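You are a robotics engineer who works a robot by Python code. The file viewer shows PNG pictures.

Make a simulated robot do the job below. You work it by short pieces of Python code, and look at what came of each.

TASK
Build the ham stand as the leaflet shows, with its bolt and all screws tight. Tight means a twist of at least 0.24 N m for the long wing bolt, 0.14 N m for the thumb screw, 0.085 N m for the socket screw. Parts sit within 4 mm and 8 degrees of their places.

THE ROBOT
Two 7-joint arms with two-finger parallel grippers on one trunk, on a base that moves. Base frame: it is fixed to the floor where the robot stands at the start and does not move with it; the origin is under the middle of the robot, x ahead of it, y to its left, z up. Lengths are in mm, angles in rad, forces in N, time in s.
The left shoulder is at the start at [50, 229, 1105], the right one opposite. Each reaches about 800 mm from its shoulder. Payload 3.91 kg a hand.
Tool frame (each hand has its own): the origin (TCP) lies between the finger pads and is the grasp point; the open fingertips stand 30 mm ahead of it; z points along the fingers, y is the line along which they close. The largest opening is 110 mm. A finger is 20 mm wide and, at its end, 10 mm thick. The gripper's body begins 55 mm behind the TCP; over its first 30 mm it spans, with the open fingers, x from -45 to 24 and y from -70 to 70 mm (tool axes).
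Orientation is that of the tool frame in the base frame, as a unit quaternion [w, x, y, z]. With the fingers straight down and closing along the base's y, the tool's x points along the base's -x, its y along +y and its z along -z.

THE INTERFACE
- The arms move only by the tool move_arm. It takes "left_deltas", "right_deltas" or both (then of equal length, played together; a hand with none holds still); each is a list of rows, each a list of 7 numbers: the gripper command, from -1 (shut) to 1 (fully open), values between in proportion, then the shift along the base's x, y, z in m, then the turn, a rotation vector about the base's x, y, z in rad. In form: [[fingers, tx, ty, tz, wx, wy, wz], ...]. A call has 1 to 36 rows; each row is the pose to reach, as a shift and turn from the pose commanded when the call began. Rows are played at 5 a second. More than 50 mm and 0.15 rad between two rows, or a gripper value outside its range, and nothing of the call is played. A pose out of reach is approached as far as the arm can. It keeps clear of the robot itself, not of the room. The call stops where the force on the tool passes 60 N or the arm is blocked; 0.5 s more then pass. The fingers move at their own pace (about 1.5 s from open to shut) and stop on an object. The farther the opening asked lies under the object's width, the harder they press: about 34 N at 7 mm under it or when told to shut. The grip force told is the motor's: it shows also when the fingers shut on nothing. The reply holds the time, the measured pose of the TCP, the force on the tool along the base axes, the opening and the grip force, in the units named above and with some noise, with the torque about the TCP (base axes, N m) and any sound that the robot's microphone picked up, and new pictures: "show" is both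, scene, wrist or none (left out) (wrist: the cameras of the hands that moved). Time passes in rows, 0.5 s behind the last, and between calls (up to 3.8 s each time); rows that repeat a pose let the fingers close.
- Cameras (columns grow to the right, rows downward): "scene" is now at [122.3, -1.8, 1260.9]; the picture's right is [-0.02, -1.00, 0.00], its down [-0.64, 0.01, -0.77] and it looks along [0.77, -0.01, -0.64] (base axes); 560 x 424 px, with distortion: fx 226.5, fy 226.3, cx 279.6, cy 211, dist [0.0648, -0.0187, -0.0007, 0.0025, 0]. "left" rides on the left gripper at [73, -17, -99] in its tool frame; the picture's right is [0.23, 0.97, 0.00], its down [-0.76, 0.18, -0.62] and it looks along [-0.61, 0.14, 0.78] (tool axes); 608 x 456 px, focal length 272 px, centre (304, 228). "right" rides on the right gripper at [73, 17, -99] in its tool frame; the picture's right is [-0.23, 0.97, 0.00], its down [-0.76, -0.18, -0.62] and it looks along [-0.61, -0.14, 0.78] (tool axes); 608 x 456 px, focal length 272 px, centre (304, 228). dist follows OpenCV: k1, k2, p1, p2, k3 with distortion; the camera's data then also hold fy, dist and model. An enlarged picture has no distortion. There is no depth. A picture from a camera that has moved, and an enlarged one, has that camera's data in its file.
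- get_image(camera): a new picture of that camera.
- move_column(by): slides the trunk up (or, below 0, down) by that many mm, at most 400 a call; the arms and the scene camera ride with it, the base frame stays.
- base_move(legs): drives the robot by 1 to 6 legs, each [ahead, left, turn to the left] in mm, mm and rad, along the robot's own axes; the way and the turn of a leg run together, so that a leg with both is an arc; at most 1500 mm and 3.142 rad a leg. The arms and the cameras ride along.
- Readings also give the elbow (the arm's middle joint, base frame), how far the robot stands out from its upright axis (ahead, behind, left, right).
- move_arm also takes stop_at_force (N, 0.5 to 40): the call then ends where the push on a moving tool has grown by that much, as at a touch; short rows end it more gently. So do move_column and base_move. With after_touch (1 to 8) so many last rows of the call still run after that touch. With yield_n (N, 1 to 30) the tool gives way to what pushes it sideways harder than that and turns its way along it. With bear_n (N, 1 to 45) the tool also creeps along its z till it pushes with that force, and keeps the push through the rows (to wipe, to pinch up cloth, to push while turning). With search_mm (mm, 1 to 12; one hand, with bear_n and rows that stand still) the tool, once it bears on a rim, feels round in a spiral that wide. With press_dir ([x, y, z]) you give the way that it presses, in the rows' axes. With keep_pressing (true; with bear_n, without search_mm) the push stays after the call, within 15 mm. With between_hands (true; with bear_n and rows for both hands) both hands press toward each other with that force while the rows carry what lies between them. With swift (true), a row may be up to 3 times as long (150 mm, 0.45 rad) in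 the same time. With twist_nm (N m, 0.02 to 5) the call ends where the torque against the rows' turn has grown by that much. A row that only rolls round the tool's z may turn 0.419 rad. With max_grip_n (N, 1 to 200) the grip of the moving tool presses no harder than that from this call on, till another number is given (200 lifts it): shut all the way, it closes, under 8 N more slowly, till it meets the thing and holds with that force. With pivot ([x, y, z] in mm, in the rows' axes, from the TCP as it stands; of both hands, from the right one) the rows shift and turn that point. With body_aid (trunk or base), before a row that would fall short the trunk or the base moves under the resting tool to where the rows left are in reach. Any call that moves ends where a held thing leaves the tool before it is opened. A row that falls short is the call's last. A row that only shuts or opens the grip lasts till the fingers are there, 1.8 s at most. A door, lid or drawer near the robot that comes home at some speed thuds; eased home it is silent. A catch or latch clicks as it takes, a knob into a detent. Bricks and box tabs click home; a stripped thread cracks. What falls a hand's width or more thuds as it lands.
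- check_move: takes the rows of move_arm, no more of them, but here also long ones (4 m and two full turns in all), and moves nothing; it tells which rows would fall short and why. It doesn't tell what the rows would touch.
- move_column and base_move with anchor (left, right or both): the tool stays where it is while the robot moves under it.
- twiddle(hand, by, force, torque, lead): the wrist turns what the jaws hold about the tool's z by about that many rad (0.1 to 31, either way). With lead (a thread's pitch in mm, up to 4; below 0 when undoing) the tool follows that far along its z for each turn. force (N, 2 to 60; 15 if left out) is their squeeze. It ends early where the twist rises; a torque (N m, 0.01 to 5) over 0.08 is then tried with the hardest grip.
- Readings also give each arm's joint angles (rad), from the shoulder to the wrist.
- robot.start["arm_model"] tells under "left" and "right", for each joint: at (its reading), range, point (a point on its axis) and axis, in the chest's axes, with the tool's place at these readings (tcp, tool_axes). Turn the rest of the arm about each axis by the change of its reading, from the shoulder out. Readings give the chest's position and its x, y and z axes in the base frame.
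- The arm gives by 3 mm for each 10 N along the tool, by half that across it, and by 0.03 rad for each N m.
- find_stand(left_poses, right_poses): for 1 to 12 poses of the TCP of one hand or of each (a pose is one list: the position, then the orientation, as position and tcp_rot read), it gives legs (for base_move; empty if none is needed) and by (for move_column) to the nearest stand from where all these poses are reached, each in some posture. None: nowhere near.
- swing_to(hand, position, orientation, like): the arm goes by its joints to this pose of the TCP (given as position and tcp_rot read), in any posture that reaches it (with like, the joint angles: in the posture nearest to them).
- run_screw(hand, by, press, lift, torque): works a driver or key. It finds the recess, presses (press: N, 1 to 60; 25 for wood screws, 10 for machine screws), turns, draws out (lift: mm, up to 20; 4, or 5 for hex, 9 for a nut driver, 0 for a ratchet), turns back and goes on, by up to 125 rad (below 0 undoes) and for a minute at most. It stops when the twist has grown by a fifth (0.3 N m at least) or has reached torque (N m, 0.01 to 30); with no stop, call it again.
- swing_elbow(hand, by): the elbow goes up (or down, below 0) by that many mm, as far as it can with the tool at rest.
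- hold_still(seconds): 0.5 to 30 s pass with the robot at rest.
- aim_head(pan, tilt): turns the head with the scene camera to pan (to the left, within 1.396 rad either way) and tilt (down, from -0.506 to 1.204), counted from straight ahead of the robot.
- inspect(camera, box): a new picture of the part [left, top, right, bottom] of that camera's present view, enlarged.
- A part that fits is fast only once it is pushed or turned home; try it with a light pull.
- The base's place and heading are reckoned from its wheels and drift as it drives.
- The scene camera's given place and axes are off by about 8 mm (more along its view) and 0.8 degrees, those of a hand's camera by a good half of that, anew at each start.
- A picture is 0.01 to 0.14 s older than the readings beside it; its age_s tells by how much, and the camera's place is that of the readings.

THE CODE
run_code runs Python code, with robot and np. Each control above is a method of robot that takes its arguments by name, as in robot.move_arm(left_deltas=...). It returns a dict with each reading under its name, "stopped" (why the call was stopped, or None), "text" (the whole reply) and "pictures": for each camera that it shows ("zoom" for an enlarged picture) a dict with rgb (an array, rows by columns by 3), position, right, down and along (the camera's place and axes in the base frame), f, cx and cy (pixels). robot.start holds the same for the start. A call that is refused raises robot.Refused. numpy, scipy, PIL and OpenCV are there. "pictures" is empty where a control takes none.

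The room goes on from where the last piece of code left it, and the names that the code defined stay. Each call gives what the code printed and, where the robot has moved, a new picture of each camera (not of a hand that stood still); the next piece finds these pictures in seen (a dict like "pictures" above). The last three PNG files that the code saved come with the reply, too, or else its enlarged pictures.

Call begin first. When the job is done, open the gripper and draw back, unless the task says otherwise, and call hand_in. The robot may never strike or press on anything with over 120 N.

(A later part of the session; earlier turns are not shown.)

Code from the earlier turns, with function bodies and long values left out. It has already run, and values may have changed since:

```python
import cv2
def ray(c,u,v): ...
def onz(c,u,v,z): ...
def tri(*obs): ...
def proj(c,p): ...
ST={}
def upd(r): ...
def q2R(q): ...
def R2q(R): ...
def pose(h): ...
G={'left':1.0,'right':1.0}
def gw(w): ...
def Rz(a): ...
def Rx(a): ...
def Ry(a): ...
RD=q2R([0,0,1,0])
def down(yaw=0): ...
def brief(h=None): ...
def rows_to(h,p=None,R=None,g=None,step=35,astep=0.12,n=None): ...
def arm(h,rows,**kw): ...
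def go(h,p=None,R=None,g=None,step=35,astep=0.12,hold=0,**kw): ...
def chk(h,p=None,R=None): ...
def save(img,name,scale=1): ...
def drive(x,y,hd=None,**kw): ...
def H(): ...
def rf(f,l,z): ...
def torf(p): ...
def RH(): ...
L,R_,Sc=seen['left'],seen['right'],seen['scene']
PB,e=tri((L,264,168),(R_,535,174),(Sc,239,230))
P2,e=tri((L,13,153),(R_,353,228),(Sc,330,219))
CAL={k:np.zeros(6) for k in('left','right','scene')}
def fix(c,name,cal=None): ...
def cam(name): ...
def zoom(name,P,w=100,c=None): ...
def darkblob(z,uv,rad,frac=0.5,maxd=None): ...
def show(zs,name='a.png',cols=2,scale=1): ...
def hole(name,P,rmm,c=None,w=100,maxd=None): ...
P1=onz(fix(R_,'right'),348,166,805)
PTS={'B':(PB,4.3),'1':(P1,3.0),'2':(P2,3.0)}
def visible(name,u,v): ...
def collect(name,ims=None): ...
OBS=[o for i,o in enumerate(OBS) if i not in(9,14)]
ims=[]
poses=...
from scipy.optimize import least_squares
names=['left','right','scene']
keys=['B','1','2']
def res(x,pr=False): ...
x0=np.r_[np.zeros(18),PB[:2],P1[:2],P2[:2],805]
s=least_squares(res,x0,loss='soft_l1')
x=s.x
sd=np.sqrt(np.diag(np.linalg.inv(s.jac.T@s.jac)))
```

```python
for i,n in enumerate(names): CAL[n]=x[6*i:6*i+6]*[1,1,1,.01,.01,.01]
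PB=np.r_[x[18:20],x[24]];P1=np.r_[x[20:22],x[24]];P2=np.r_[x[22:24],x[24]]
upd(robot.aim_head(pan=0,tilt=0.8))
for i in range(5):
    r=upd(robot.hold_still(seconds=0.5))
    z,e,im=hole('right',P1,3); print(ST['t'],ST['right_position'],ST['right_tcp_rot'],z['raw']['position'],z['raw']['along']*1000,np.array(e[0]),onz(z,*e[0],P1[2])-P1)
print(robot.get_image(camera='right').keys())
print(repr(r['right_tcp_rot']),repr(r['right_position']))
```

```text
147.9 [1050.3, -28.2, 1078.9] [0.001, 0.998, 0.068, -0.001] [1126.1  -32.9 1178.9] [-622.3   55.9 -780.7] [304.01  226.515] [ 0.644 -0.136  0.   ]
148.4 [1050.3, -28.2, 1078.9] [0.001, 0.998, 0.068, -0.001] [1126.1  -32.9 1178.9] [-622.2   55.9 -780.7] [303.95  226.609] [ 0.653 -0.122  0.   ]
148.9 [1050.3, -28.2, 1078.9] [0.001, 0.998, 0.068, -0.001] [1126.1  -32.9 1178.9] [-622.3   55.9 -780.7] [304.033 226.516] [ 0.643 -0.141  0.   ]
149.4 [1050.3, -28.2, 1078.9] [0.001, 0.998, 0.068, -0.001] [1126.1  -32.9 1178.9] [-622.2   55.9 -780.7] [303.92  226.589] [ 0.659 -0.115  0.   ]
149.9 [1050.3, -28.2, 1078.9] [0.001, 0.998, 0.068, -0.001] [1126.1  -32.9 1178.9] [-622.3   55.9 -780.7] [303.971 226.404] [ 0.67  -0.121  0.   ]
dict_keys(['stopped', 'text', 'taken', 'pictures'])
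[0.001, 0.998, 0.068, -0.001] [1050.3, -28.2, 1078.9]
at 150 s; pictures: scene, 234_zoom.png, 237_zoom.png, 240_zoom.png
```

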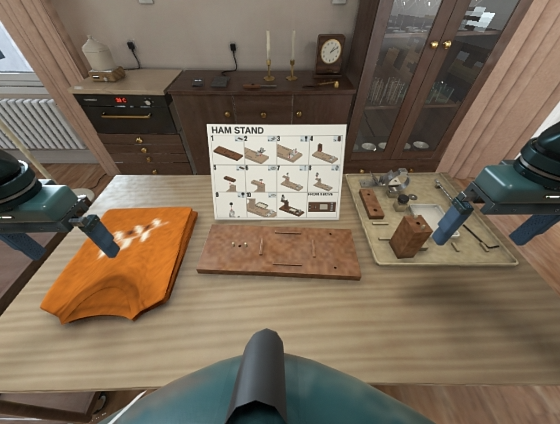

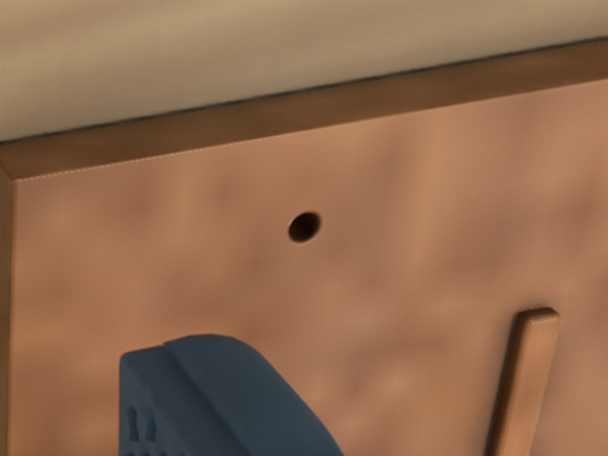

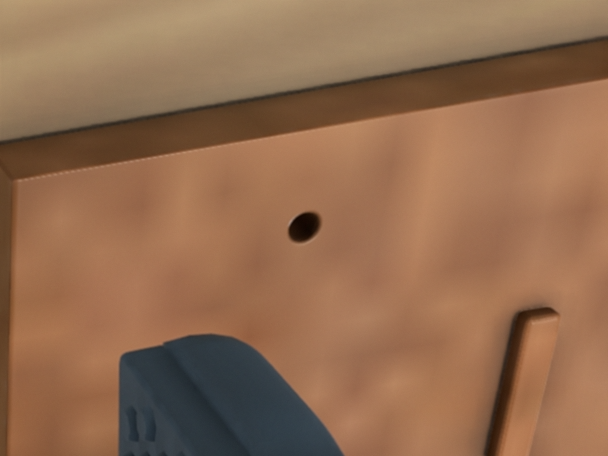

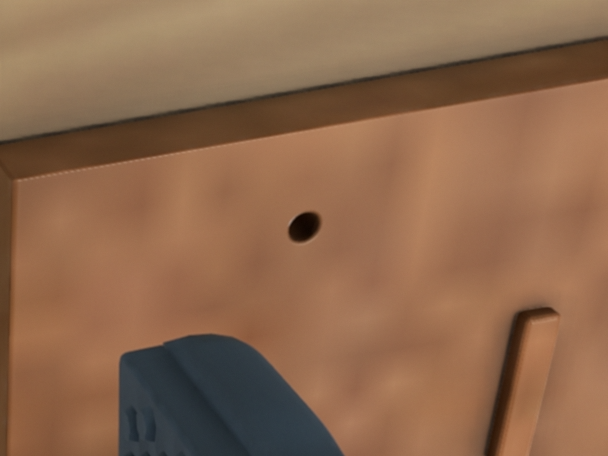

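```python
r=go('right',rf(490,-150,920),RH()*RD,hold=2)
z=zoom('right',P1); 
u,v=proj(cam('right'),P1); box=[int(u-50),int(v-37),int(u+50),int(v+38)]
def rel(h,d,w=(0,0,0),g=None,n=None,hold=0,**kw):
    d=np.array(d,float);w=np.array(w,float)
    if n is None: n=int(max(1,np.ceil(np.linalg.norm(d)/35),np.ceil(np.linalg.norm(w)/0.12)))
    if g is None: g=G[h]
    rows=[[float(g),*map(float,d*i/n/1000),*map(float,w*i/n)] for i in range(1,n+1)]
    r=arm(h,rows+[rows[-1]]*hold,**kw)
    if r['stopped']: print('STOP:',r['stopped'])
    return r
for d in [(0,0,30),(0,0,30),(20,0,0),(-20,0,0),(0,20,0),(0,-20,0),(0,0,-20),(0,0,1),(0,0,0)]:
    rel('right',d); rel('right',-np.array(d),hold=2)
    z=fix(robot.inspect(camera='right',box=box)['pictures']['zoom'],'right'); e=darkblob(z,proj(z,P1),25)
    print(d,ST['right_position'],ST['right_tcp_rot'],np.array(e[0])*190/z['f'],onz(z,*e[0],P1[2])-P1,ST['chest position'])
save(z['rgb'],'a.png',0.3)
```

```text
(0, 0, 30) [937.8, -222.9, 920.4] [-0.001, 0.997, 0.072, 0.001] [36.203 25.278] [ 0.254 -1.389  0.   ] [1443.2, -301.7, 1203.5]
(0, 0, 30) [937.8, -222.2, 919.5] [-0.001, 0.997, 0.072, 0.001] [36.314 26.325] [ 0.659 -0.061  0.   ] [1443.3, -301.7, 1203.6]
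(20, 0, 0) [937.3, -223.3, 921.1] [-0.001, 0.997, 0.072, 0.001] [35.592 25.778] [-0.095 -0.426  0.   ] [1443.2, -301.6, 1203.5]
(-20, 0, 0) [936.1, -222.6, 920.3] [-0.001, 0.997, 0.072, 0.001] [35.6   24.702] [ 0.139 -0.388  0.   ] [1443.0, -301.7, 1203.5]
(0, 20, 0) [937.1, -222.0, 919.8] [-0.001, 0.997, 0.072, 0.001] [36.298 24.766] [ 1.235 -0.351  0.   ] [1443.1, -301.5, 1203.5]
(0, -20, 0) [936.9, -222.1, 919.0] [0.0, 0.997, 0.072, 0.001] [34.94  25.614] [ 0.615 -0.138  0.   ] [1443.0, -302.0, 1203.5]
(0, 0, -20) [935.7, -222.8, 920.6] [0.0, 0.997, 0.072, 0.001] [35.664 24.522] [ 0.841 -1.578  0.   ] [1442.9, -301.7, 1203.5]
(0, 0, 1) [937.3, -222.2, 919.1] [-0.001, 0.997, 0.072, 0.001] [35.845 24.967] [ 0.837 -1.585  0.   ] [1443.0, -301.7, 1203.5]
(0, 0, 0) [937.4, -222.4, 919.1] [-0.001, 0.997, 0.072, 0.001] [35.524 25.121] [ 0.848 -1.512  0.   ] [1443.1, -301.7, 1203.5]
at 164 s; pictures: scene, right, a.png
```

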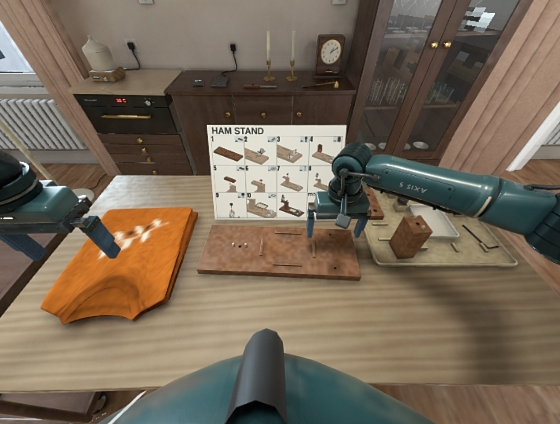

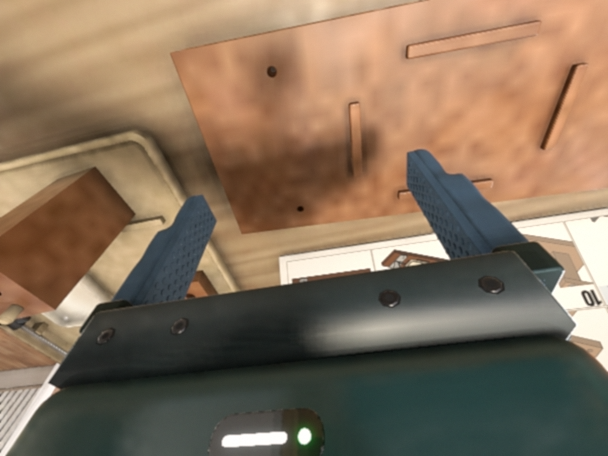

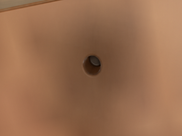

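```python
cR=fix(seen['right'],'right')
r=go('right',rf(330,-330,1080),RH()*RD)
r=upd(robot.aim_head(pan=-0.55,tilt=0.75)); c=fix(r['pictures']['scene'],'scene'); C6=c
save(c['rgb'],'a.png',2)
ex=(P1+P2)/2-PB; LB=np.linalg.norm(ex); ex/=LB; ey=np.cross([0,0,1],ex); print(LB,ex,np.degrees(np.arctan2(ex[1],ex[0])),np.degrees(H()))
def tob(p): d=np.array(p)-PB; return np.array([d@ex,d@ey,d[2]])
print(tob(P1),tob(P2))
for uv in [(170,53),(242,233)]: print(tob(onz(cR,*uv,PB[2])))
for uv in [(349,103),(359,102),(353,177),(363,176),(407,45),(407,55),(539,21),(539,31),(576,64),(587,64),(543,148)]: print(uv,tob(onz(cR,*uv,PB[2]+5)))
```

```text
270.5653726053961 [-0.084  0.996  0.   ] 94.82735224491798 -171.83004275973389
[270.685 -58.021   0.   ] [270.446  58.021   0.   ]
[333.518 -80.399   0.   ]
[332.848  76.901   0.   ]
(349, 103) [218.221 -31.329   5.   ]
(359, 102) [211.107 -30.853   5.   ]
(353, 177) [218.4    28.434   5.   ]
(363, 176) [209.956  28.838   5.   ]
(407, 45) [179.576 -60.147   5.   ]
(407, 55) [179.195 -54.596   5.   ]
(539, 21) [101.05  -59.668   5.   ]
(539, 31) [ 99.238 -54.364   5.   ]
(576, 64) [ 68.682 -31.455   5.   ]
(587, 64) [ 61.53 -30.29   5.  ]
(543, 148) [68.589 26.744  5.   ]
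at 168 s; pictures: scene, right, a.png
```

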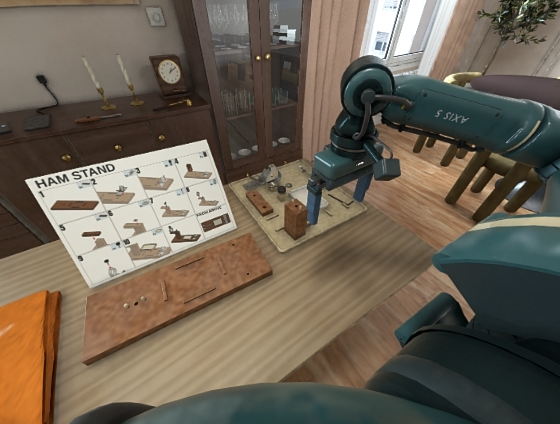

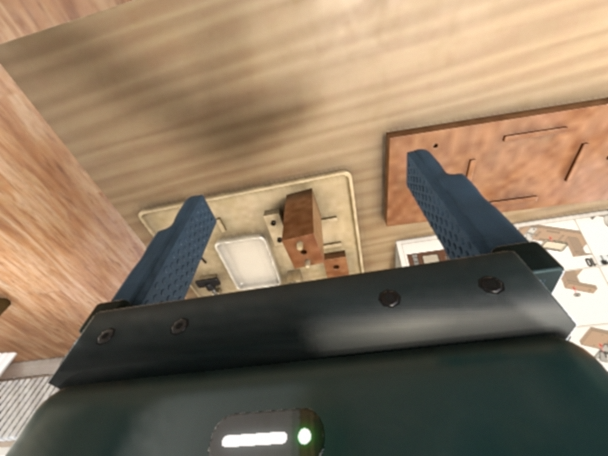

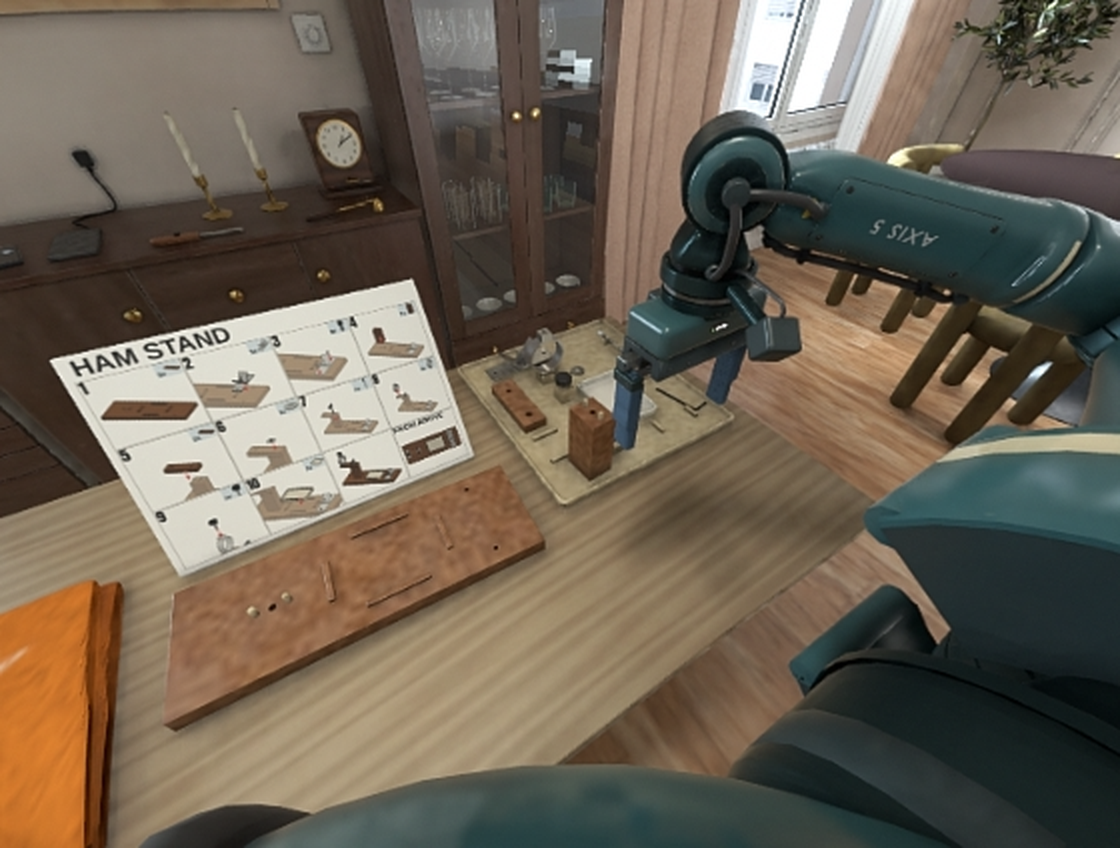

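```python
c=C6
for nm,uv,z in [('boardbot',(546,548),None)]: pass
pc=tri((c,172/2,724/2),(cam('left'),*proj(cam('left'),onz(c,172/2,724/2,806.5))))
ZT=786
for nm,uv,z in [('edge',(600,735),ZT),('edge',(858,533),ZT),('end',(870,497),ZT),('end',(722,388),ZT),('trayNL',(563,505),ZT+5),('trayNR',(736,420),ZT+5),('trayFL',(457,368),ZT+5),('trayFR',(606,319),ZT+5),('cradle',(530,365),ZT+20),('post',(592,408),ZT+115),('key',(690,403),ZT+6)]:
    p=onz(c,uv[0]/2,uv[1]/2,z); print(nm,p,torf(p),tob(p))
print(torf(onz(fix(seen['right'],'right'),0,45,ZT)))
```

```text
edge [1226.674 -168.825  786.   ] [ 195.6   -164.036  786.   ] [ 285.418 -303.706  -20.48 ]
edge [1155.478  287.089  786.   ] [ 201.283 -625.441  786.   ] [ 745.706 -271.13   -20.48 ]
end [1115.731  358.145  786.   ] [ 230.529 -701.424  786.   ] [ 819.855 -237.503  -20.48 ]
end [806.32 327.94 786.  ] [ 541.092 -715.496  786.   ] [815.795  73.352 -20.48 ]
trayNL [945.023 -84.244 791.   ] [ 462.373 -287.785  791.   ] [393.401 -30.172 -15.48 ]
trayNR [897.21  285.608 791.   ] [ 457.141 -660.678  791.   ] [765.965 -13.653 -15.48 ]
trayFL [ 529.923 -143.221  791.   ] [ 881.641 -288.396  791.   ] [369.565 388.419 -15.48 ]
trayFR [480.153 239.564 791.   ] [ 876.508 -674.369  791.   ] [755.181 405.799 -15.48 ]
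cradle [601.556  -4.999 806.   ] [ 791.092 -415.036  806.   ] [501.269 305.408  -0.48 ]
post [870.164  -2.116 901.   ] [ 524.801 -379.717  901.   ] [481.537  37.51   94.52 ]
key [824.267 237.331 792.   ] [ 536.204 -623.256  792.   ] [723.998  63.094 -14.48 ]
[ 205.637 -683.827  786.   ]
at 168 s; pictures: none, as the robot has not moved
```

```python
H0=H(); HOME=list(ST['robot x, y, heading'])
w1=rf(-100,0,0); w2=rf(-100,-1100,0); w3=rf(660,-1080,0)
upd(robot.move_column(by=40))
drive(*w1[:2]); drive(*w2[:2]); drive(*w2[:2],H0+np.pi/2); drive(*w3[:2])
r=upd(robot.aim_head(pan=0,tilt=0.8)); print(ST['stands out'],ST['chest position'])
```

```text
drive None [1541.4, -286.9, -3.001]
drive None [1387.5, 823.4, -3.0]
drive None [1393.0, 797.9, -1.471]
drive None [630.2, 678.9, -1.461]
[399.0, 295.0, 593.0, 596.0] [628.7, 677.8, 1241.0]
at 194 s; pictures: scene, right, left
```

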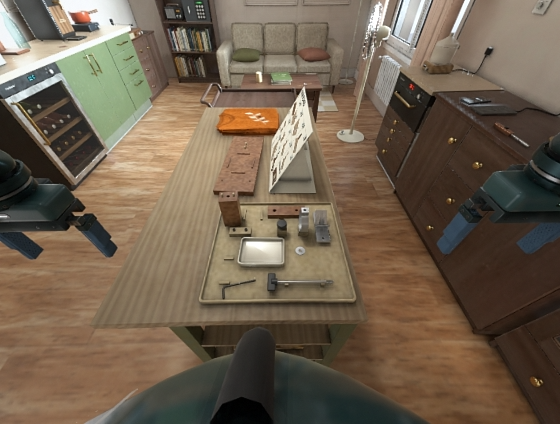

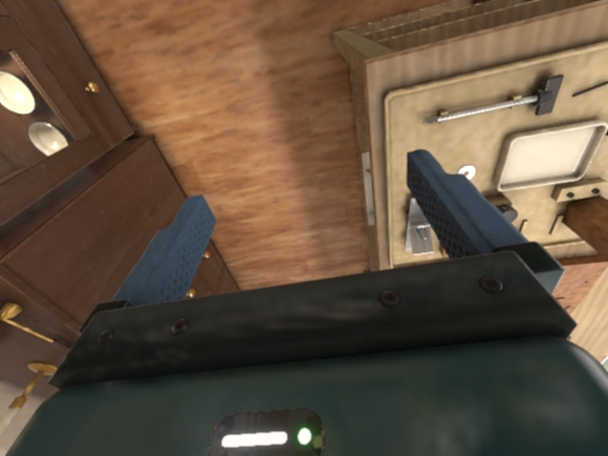

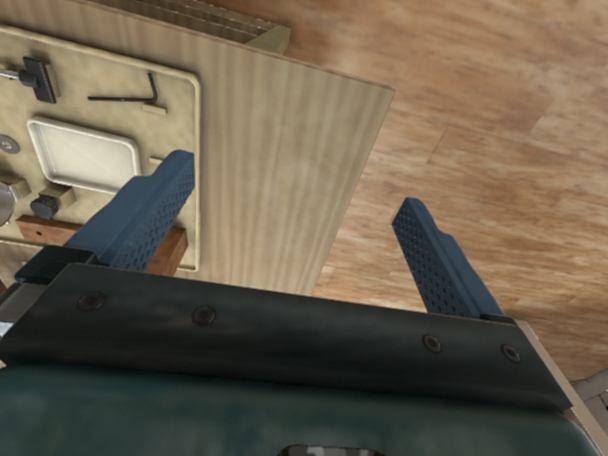

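```python
c=fix(seen['scene'],'scene')
for uv in [(93,327),(366,322),(322,230),(200,304),(355,301)]: print(uv,torf(onz(c,*uv,ZT)))
cl=fix(seen['left'],'left'); cr=fix(seen['right'],'right')
print(torf(tri((c,93,327),(cl,394,90))[0]), torf(tri((c,366,322),(cr,365,62))[0]))
print(torf(tri((c,300,251),(cr,466,173),(cl,8,144))[0]))
r=upd(robot.base_move(legs=[[110,-30,0]])); print(r['stopped'],ST['robot x, y, heading'])
r=upd(robot.move_column(by=-60))
c=cam('scene'); z=zoom('scene',(290,275),200,c); save(z['rgb'],'a.png',2)
```

```text
(93, 327) [323.185 444.725 786.   ]
(366, 322) [ 323.776 -226.859  786.   ]
(322, 230) [ 620.789 -161.223  786.   ]
(200, 304) [371.734 199.42  786.   ]
(355, 301) [ 375.777 -213.012  786.   ]
[330.92  458.765 766.328] [ 332.804 -237.402  757.024]
[534.247 -80.954 787.582]
stopped in leg 1: the robot was blocked (the scanner: something stands in the base's way); the commanded pose is now the measured one [625.3, 643.0, -1.463]
at 198 s; pictures: scene, right, left, a.png
```

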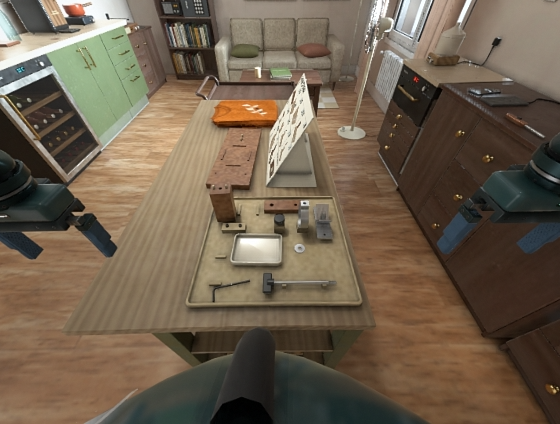

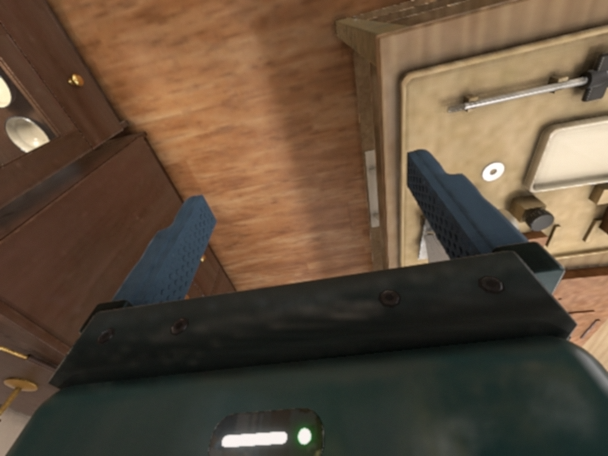

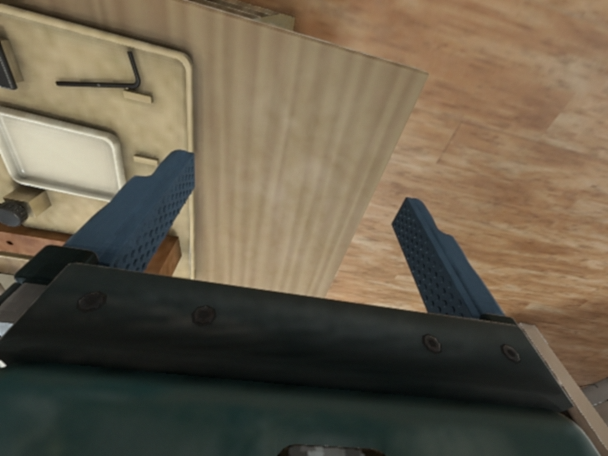

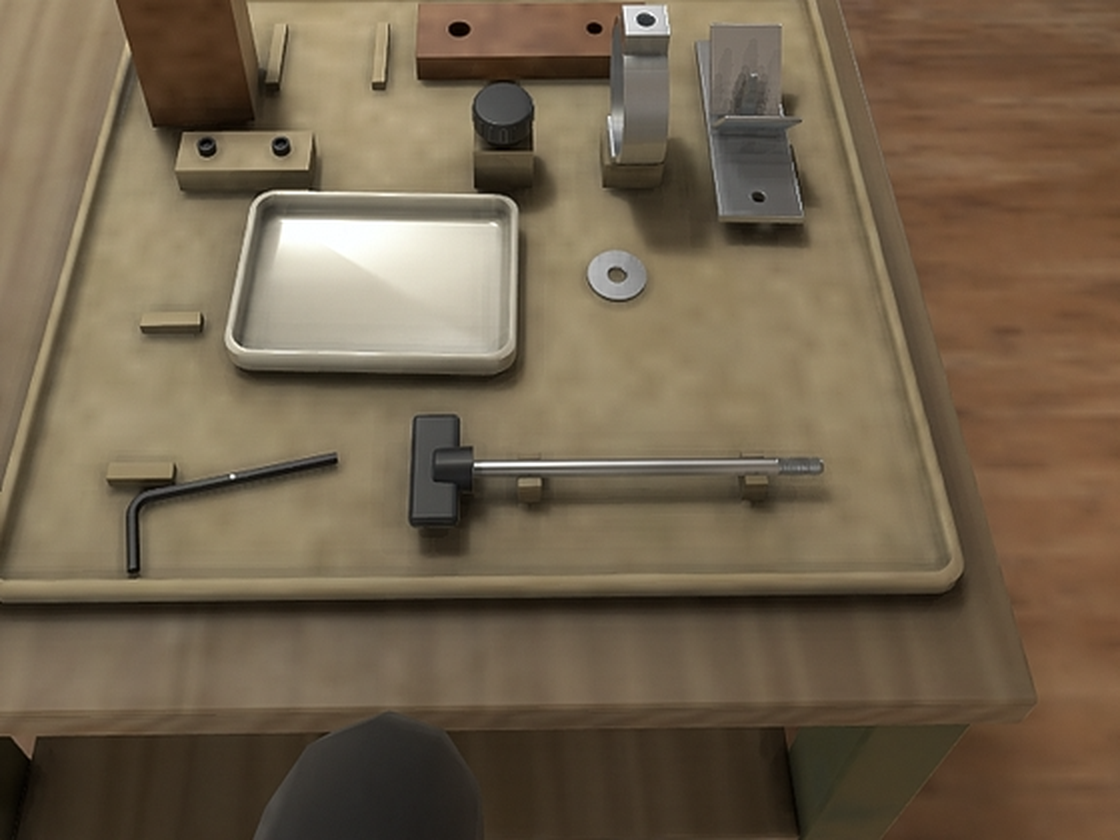

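```python
zS=z
print(torf(onz(z,759/2,197/2,ZT+15)), torf(onz(z,646/2,20/2,ZT+100)))
r=go('right',rf(540,-150,1000),RH()*RD,hold=2)
c=cam('right'); PC=rf(585,-150,805)
z1=zoom('right',PC,200,c); save(z1['rgb'],'a.png',1.8); brief('right')
```

```text
[ 539.773 -146.49   801.   ] [586.428 -84.092 886.   ]
right p [ 534.4   91.3 1000.1] z [-0.003 -0.    -1.   ] y [ 0.994  0.113 -0.003] open 110.2 gf 0.0 F [0.2, 0.2, 0.2] T [-0.01, -0.01, 0.0]
at 201 s; pictures: scene, right, a.png
```

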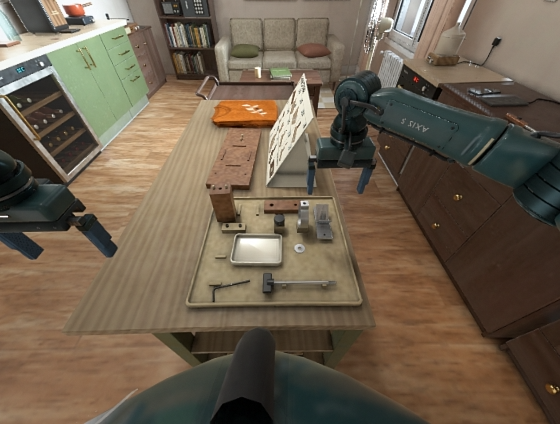

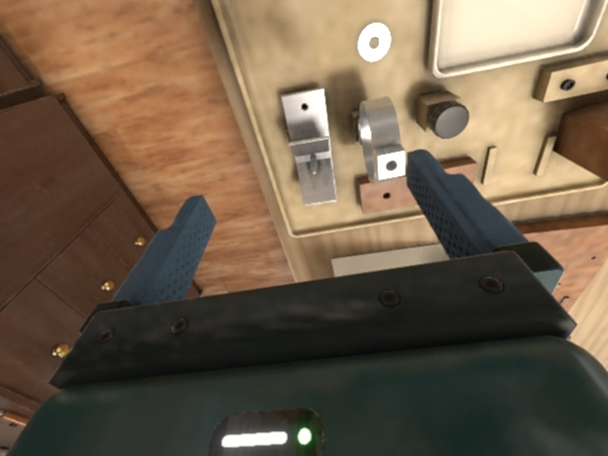

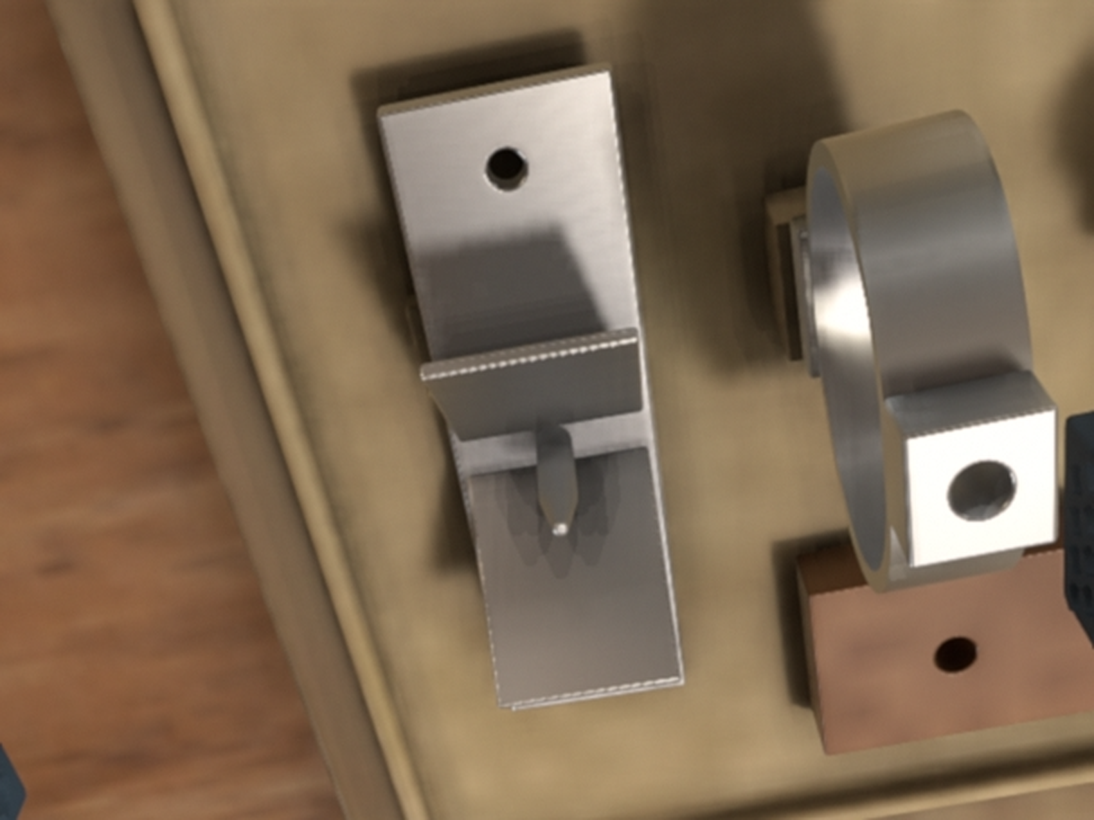

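```python
zs=zoom('scene',(313,222),70); save(zs['rgb'],'a.png',2)
r=go('right',rf(570,-210,980),RH()*Rz(70)*RD,hold=2)
z2=zoom('right',PC,230); save(z2['rgb'],'b.png',1.8); brief('right')
```

```text
right p [505.9  71.1 989.8] z [ 0.001  0.002 -1.   ] y [0.746 0.666 0.002] open 110.2 gf 0.0 F [-0.4, -0.4, 0.4] T [-0.02, 0.01, 0.04]
at 202 s; pictures: scene, right, a.png, b.png
```

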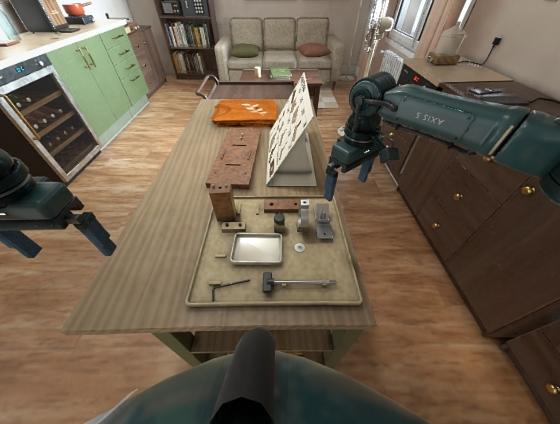

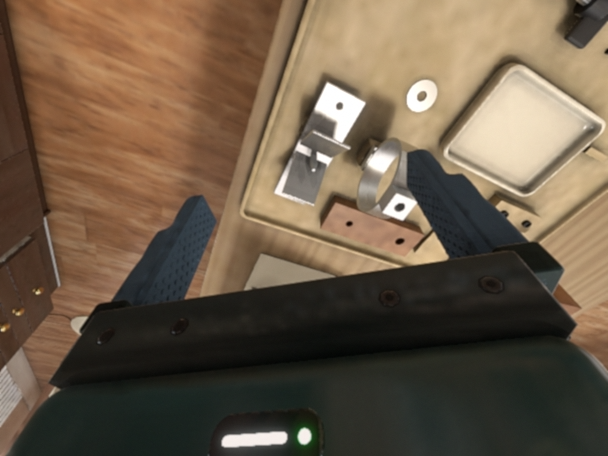

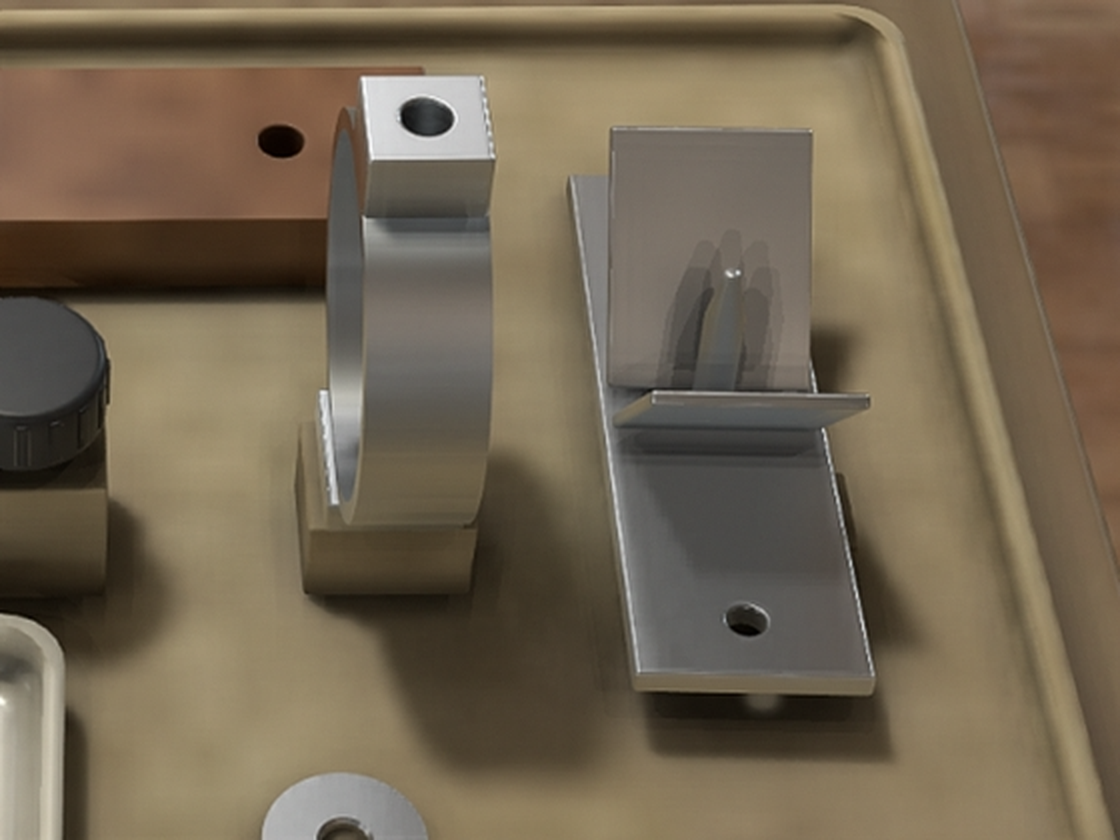

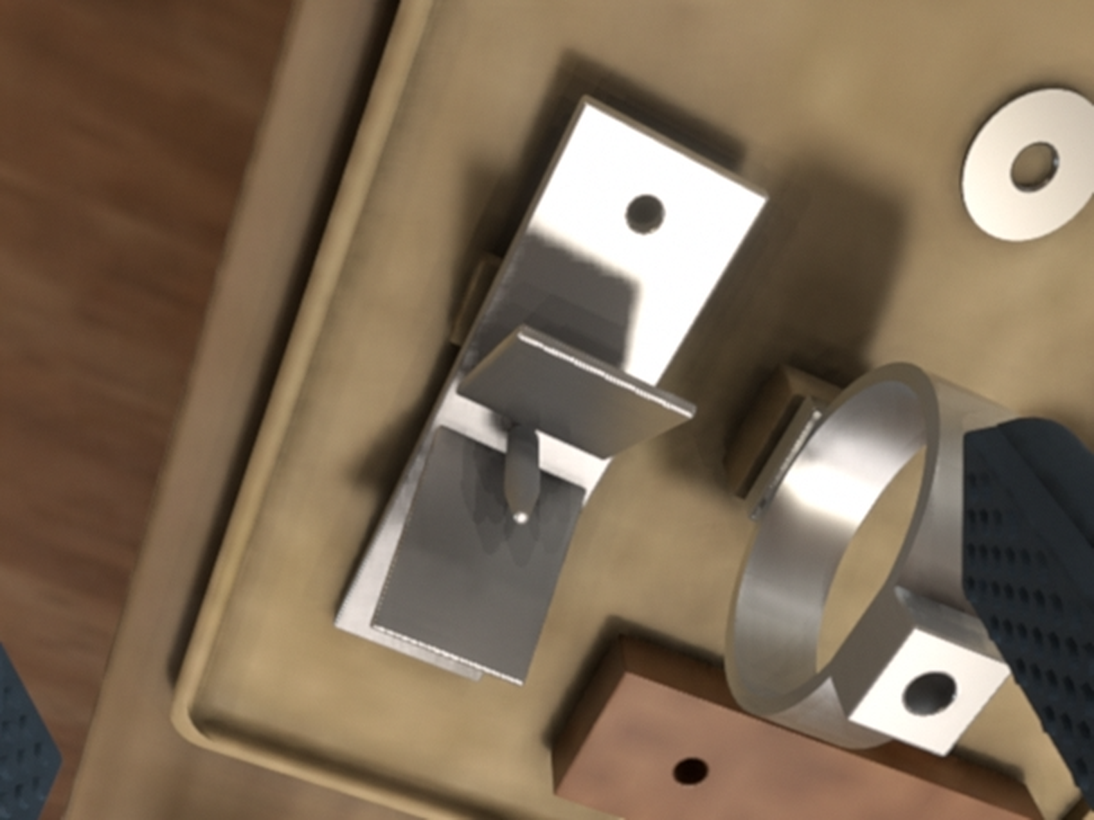

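```python
print([l for l in ST['text'].split('\n') if 'reach' in l or 'short' in l])
KNOWN=('t:','left_','right_','trunk travel','robot x','stands out','chest ','head pan')
def extra(r): 
    return [l for l in r['text'].split('\n') if not l.startswith(KNOWN)]
def arm(h,rows,**kw):
    r=upd(robot.move_arm(**{h+'_deltas':rows},**kw)); G[h]=rows[-1][0]
    e=[l for l in extra(r) if 'joints allow' not in l]
    if e: print('  >>',e)
    return r
def T(*a):
    p,e=tri(*[(c,u/s,v/s) for c,s,(u,v) in a]); return p,e
pts={'hole':[(507,168),(746,619),(645,213)],'cR':[(381,115),(875,678),(588,103)],'cL':[(609,71),(636,675),(766,199)],
'w1R':[(423,377),(870,395),(522,334)],'w1L':[(636,339),(653,393),(693,413)],'w2R':[(500,706),(812,129),(374,628)],'w2L':[(681,682),(612,128),(521,683)],'spike':[(560,528),(732,273),(521,517)],'ringhole':[(982,490),(427,116),(929,693)],'armhole':[(955,654),(281,141),(690,771)]}
M={}
for k,(a,b,cc) in pts.items():
    p,e=T((z1,1.8,a),(zs,2,b),(z2,1.8,cc)); M[k]=p; print(k,torf(p),e)
print('far corner',torf(T((zs,2,(569,178)),(z2,1.8,(478,678)))[0]))
```

```text
['right hand out of reach, approached as far as the arm can: row 7 (row 7: joint 7 at its end (1 is at the shoulder); short by 9.0 mm and 0.157 rad)']
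hole [ 539.099 -147.368  800.864] [0.85  1.56  0.832]
cR [ 524.564 -168.216  802.341] [0.677 1.024 0.497]
cL [ 526.727 -125.335  800.443] [0.929 1.443 0.553]
w1R [ 561.058 -167.538  838.915] [0.735 1.123 0.426]
w1L [ 562.888 -128.552  837.375] [0.897 1.467 0.591]
w2R [ 638.925 -170.389  831.171] [1.132 1.013 0.395]
w2L [ 642.291 -131.3    828.2  ] [0.581 1.159 0.606]
spike [ 600.934 -149.594  829.213] [1.094 1.438 0.426]
ringhole [573.948 -82.839 897.226] [0.847 1.102 0.258]
armhole [665.88  -67.632 802.   ] [1.06  1.236 0.206]
far corner [ 671.413 -130.321  785.318]
at 202 s; pictures: none, as the robot has not moved
```

```python
RG=RH()*Rz(-2.2)*Ry(6)*RD
PG=rf(574,-148.3,848)
r=go('right',PG+RG.apply([0,0,-75]),RG,g=gw(58),hold=3); brief('right')
c=cam('right')
def tool(h):
    p,R=pose(h); return lambda v: p+R.apply(v)
def overlay(c,pts,name=None,scale=1,col=(0,255,0)):
    im=cv2.resize(c['rgb'],None,fx=scale,fy=scale,interpolation=cv2.INTER_CUBIC)
    for P in pts:
        u,v=(proj(c,P)+0.5)*scale-0.5; cv2.drawMarker(im,(int(round(u)),int(round(v))),col,cv2.MARKER_CROSS,10,1)
    if name: save(im,name)
    return im
t=tool('right'); o=ST['right_opening']/2
z=zoom('right',(304,150),240,c)
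overlay(z,[t([a,b,30]) for a in(-10,10) for b in(-o,o)]+list(M.values()),'a.png',1.8);
```

```text
>> ['stops so far: 1']
right p [539.4  49.4 921.7] z [-0.005  0.103 -0.995] y [0.998 0.069 0.002] open 58.0 gf 0.1 F [0.1, 1.2, 0.3] T [0.0, 0.02, -0.01]
at 204 s; pictures: scene, right, a.png
```

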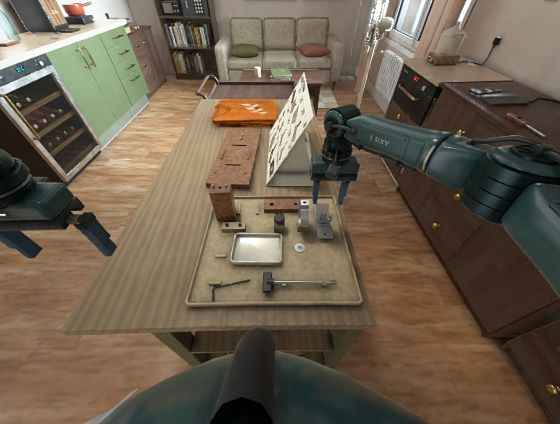

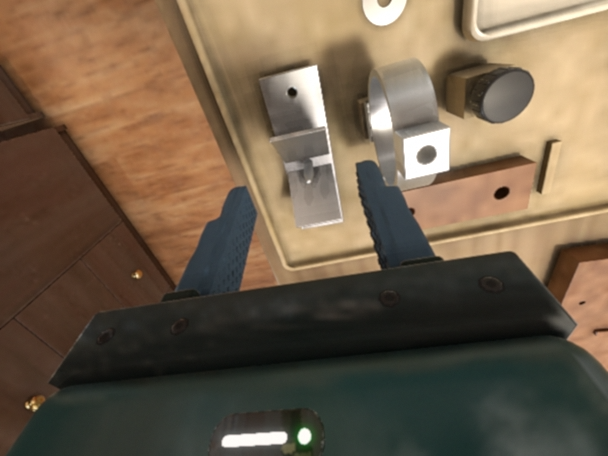

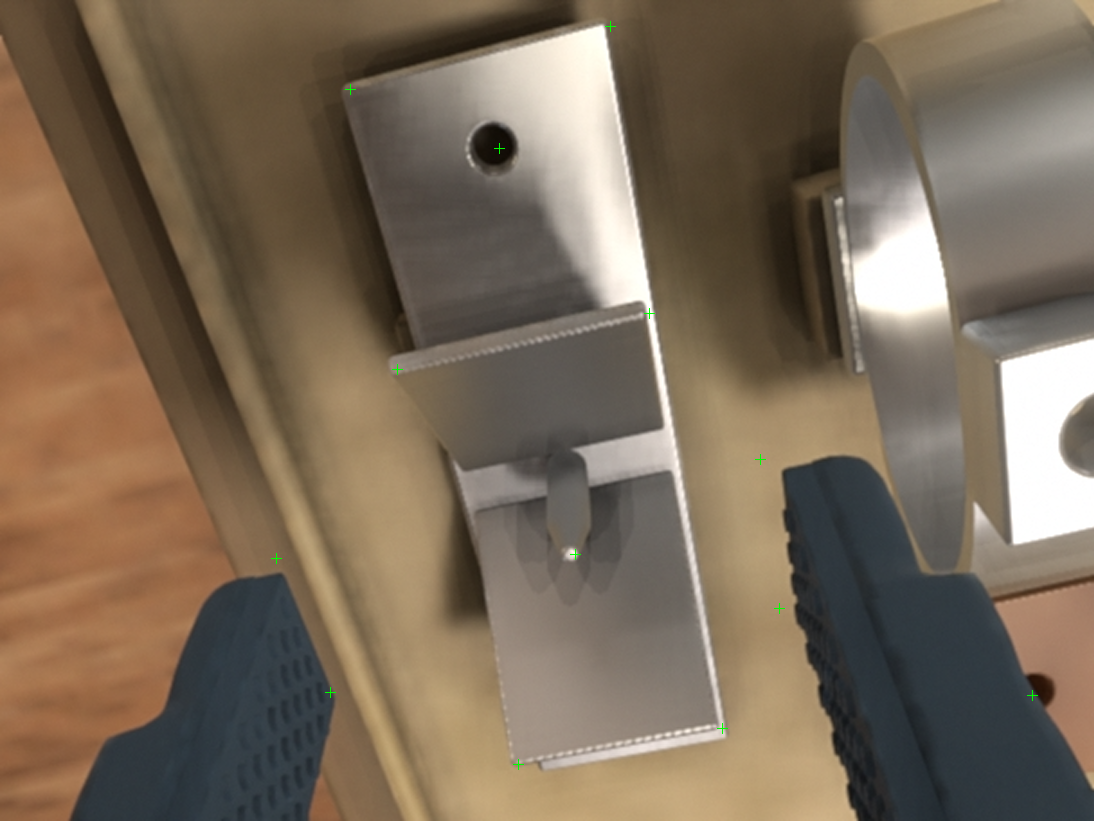

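```python
KNOWN=KNOWN+('stops so far',)
r=go('right',PG+rf(0,-0.5,0)-rf(0,0,0),RG,step=15,stop_at_force=6,hold=1); brief('right')
zs=zoom('scene',(315,205),90); save(zs['rgb'],'a.png',1.5)
```

```text
right p [538.2  54.3 848.2] z [-0.008  0.103 -0.995] y [ 0.997  0.072 -0.001] open 58.0 gf 0.1 F [0.1, 0.2, -0.2] T [0.02, -0.02, -0.02]
at 208 s; pictures: scene, right, a.png
```

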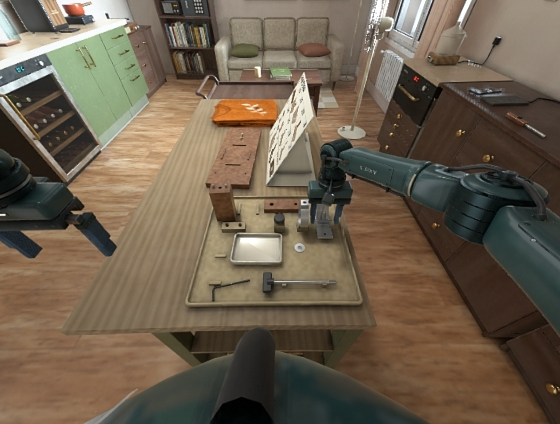

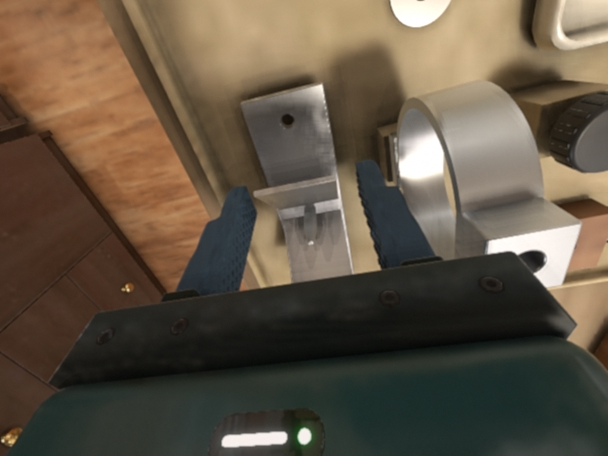

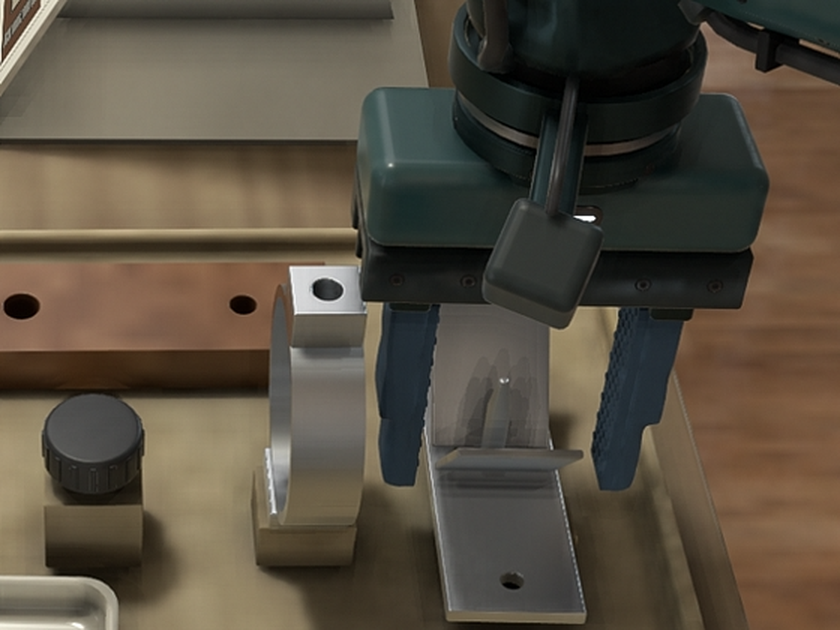

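```python
p,R=pose('right')
rel('right',R.apply([-1.5,0.5,4]),stop_at_force=6)
r=rel('right',[0,0,0],g=gw(42)); r=rel('right',[0,0,0],g=-1,hold=1); brief('right')
zb=zoom('right',(300,150),200)
r=rel('right',[0,0,30],n=3,hold=2); brief('right')
za=zoom('right',(300,150),200); show([zb,za])
```

```text
right p [539.3  54.  845.3] z [-0.007  0.107 -0.994] y [0.997 0.072 0.001] open 39.6 gf 33.9 F [-0.7, -0.4, 2.6] T [0.02, -0.25, 0.03]
right p [539.2  54.2 874.7] z [-0.012  0.11  -0.994] y [ 0.998  0.07  -0.005] open 39.6 gf 34.0 F [-0.6, -0.2, -3.0] T [0.03, -0.01, 0.03]
at 211 s; pictures: scene, right, a.png
```

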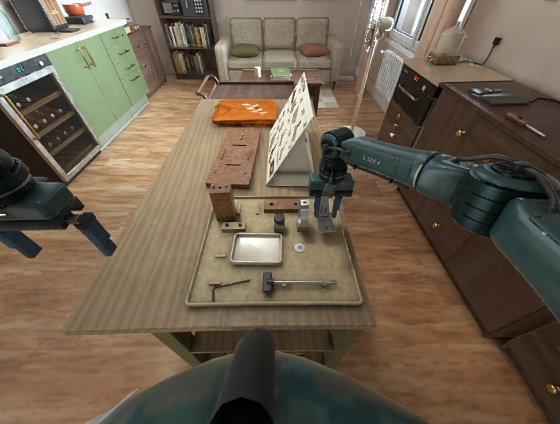

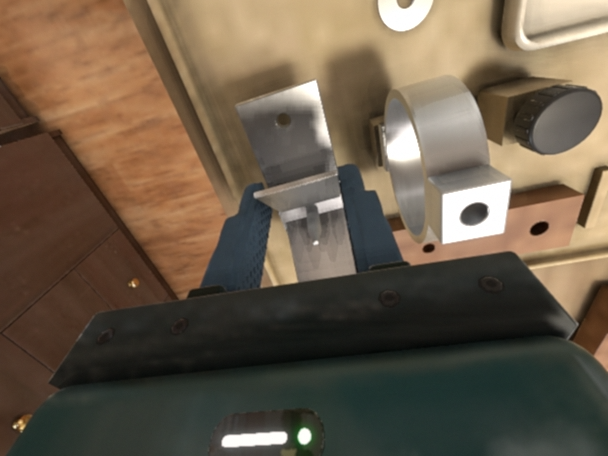

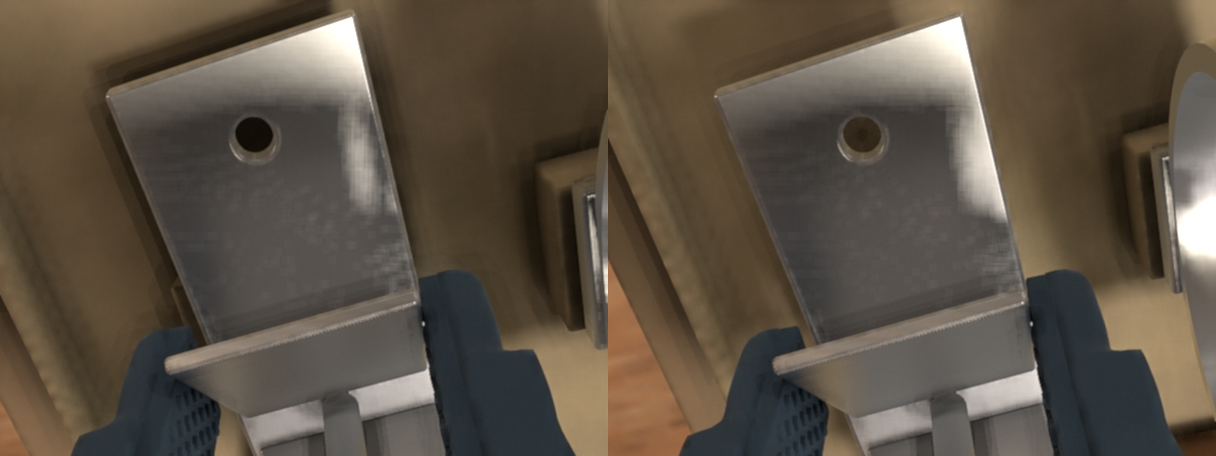

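```python
r=rel('right',[0,0,130]); r=go('right',rf(380,-260,1050),RH()*RD)
upd(robot.move_column(by=50))
H1=H()
w1=rf(-80,0,0); w2=rf(-80,800,0); w3=rf(770,800,0)
drive(*w1[:2]); drive(*w2[:2]); drive(*w2[:2],H1-np.pi/2); drive(*w3[:2])
r=upd(robot.aim_head(pan=0,tilt=0.8)); brief('right'); save(r['pictures']['scene']['rgb'],'a.png',2)
```

```text
drive None [617.1, 722.8, -1.466]
drive None [1409.3, 817.4, -1.455]
drive None [1408.7, 809.2, -2.987]
drive None [1512.8, -40.6, -2.984]
right p [1096.   154.7 1099.2] z [ 0.  0. -1.] y [ 0.154 -0.988  0.   ] open 39.6 gf 33.8 F [-0.2, -0.3, -3.8] T [0.02, -0.06, 0.01]
at 237 s; pictures: scene, right, left, a.png
```

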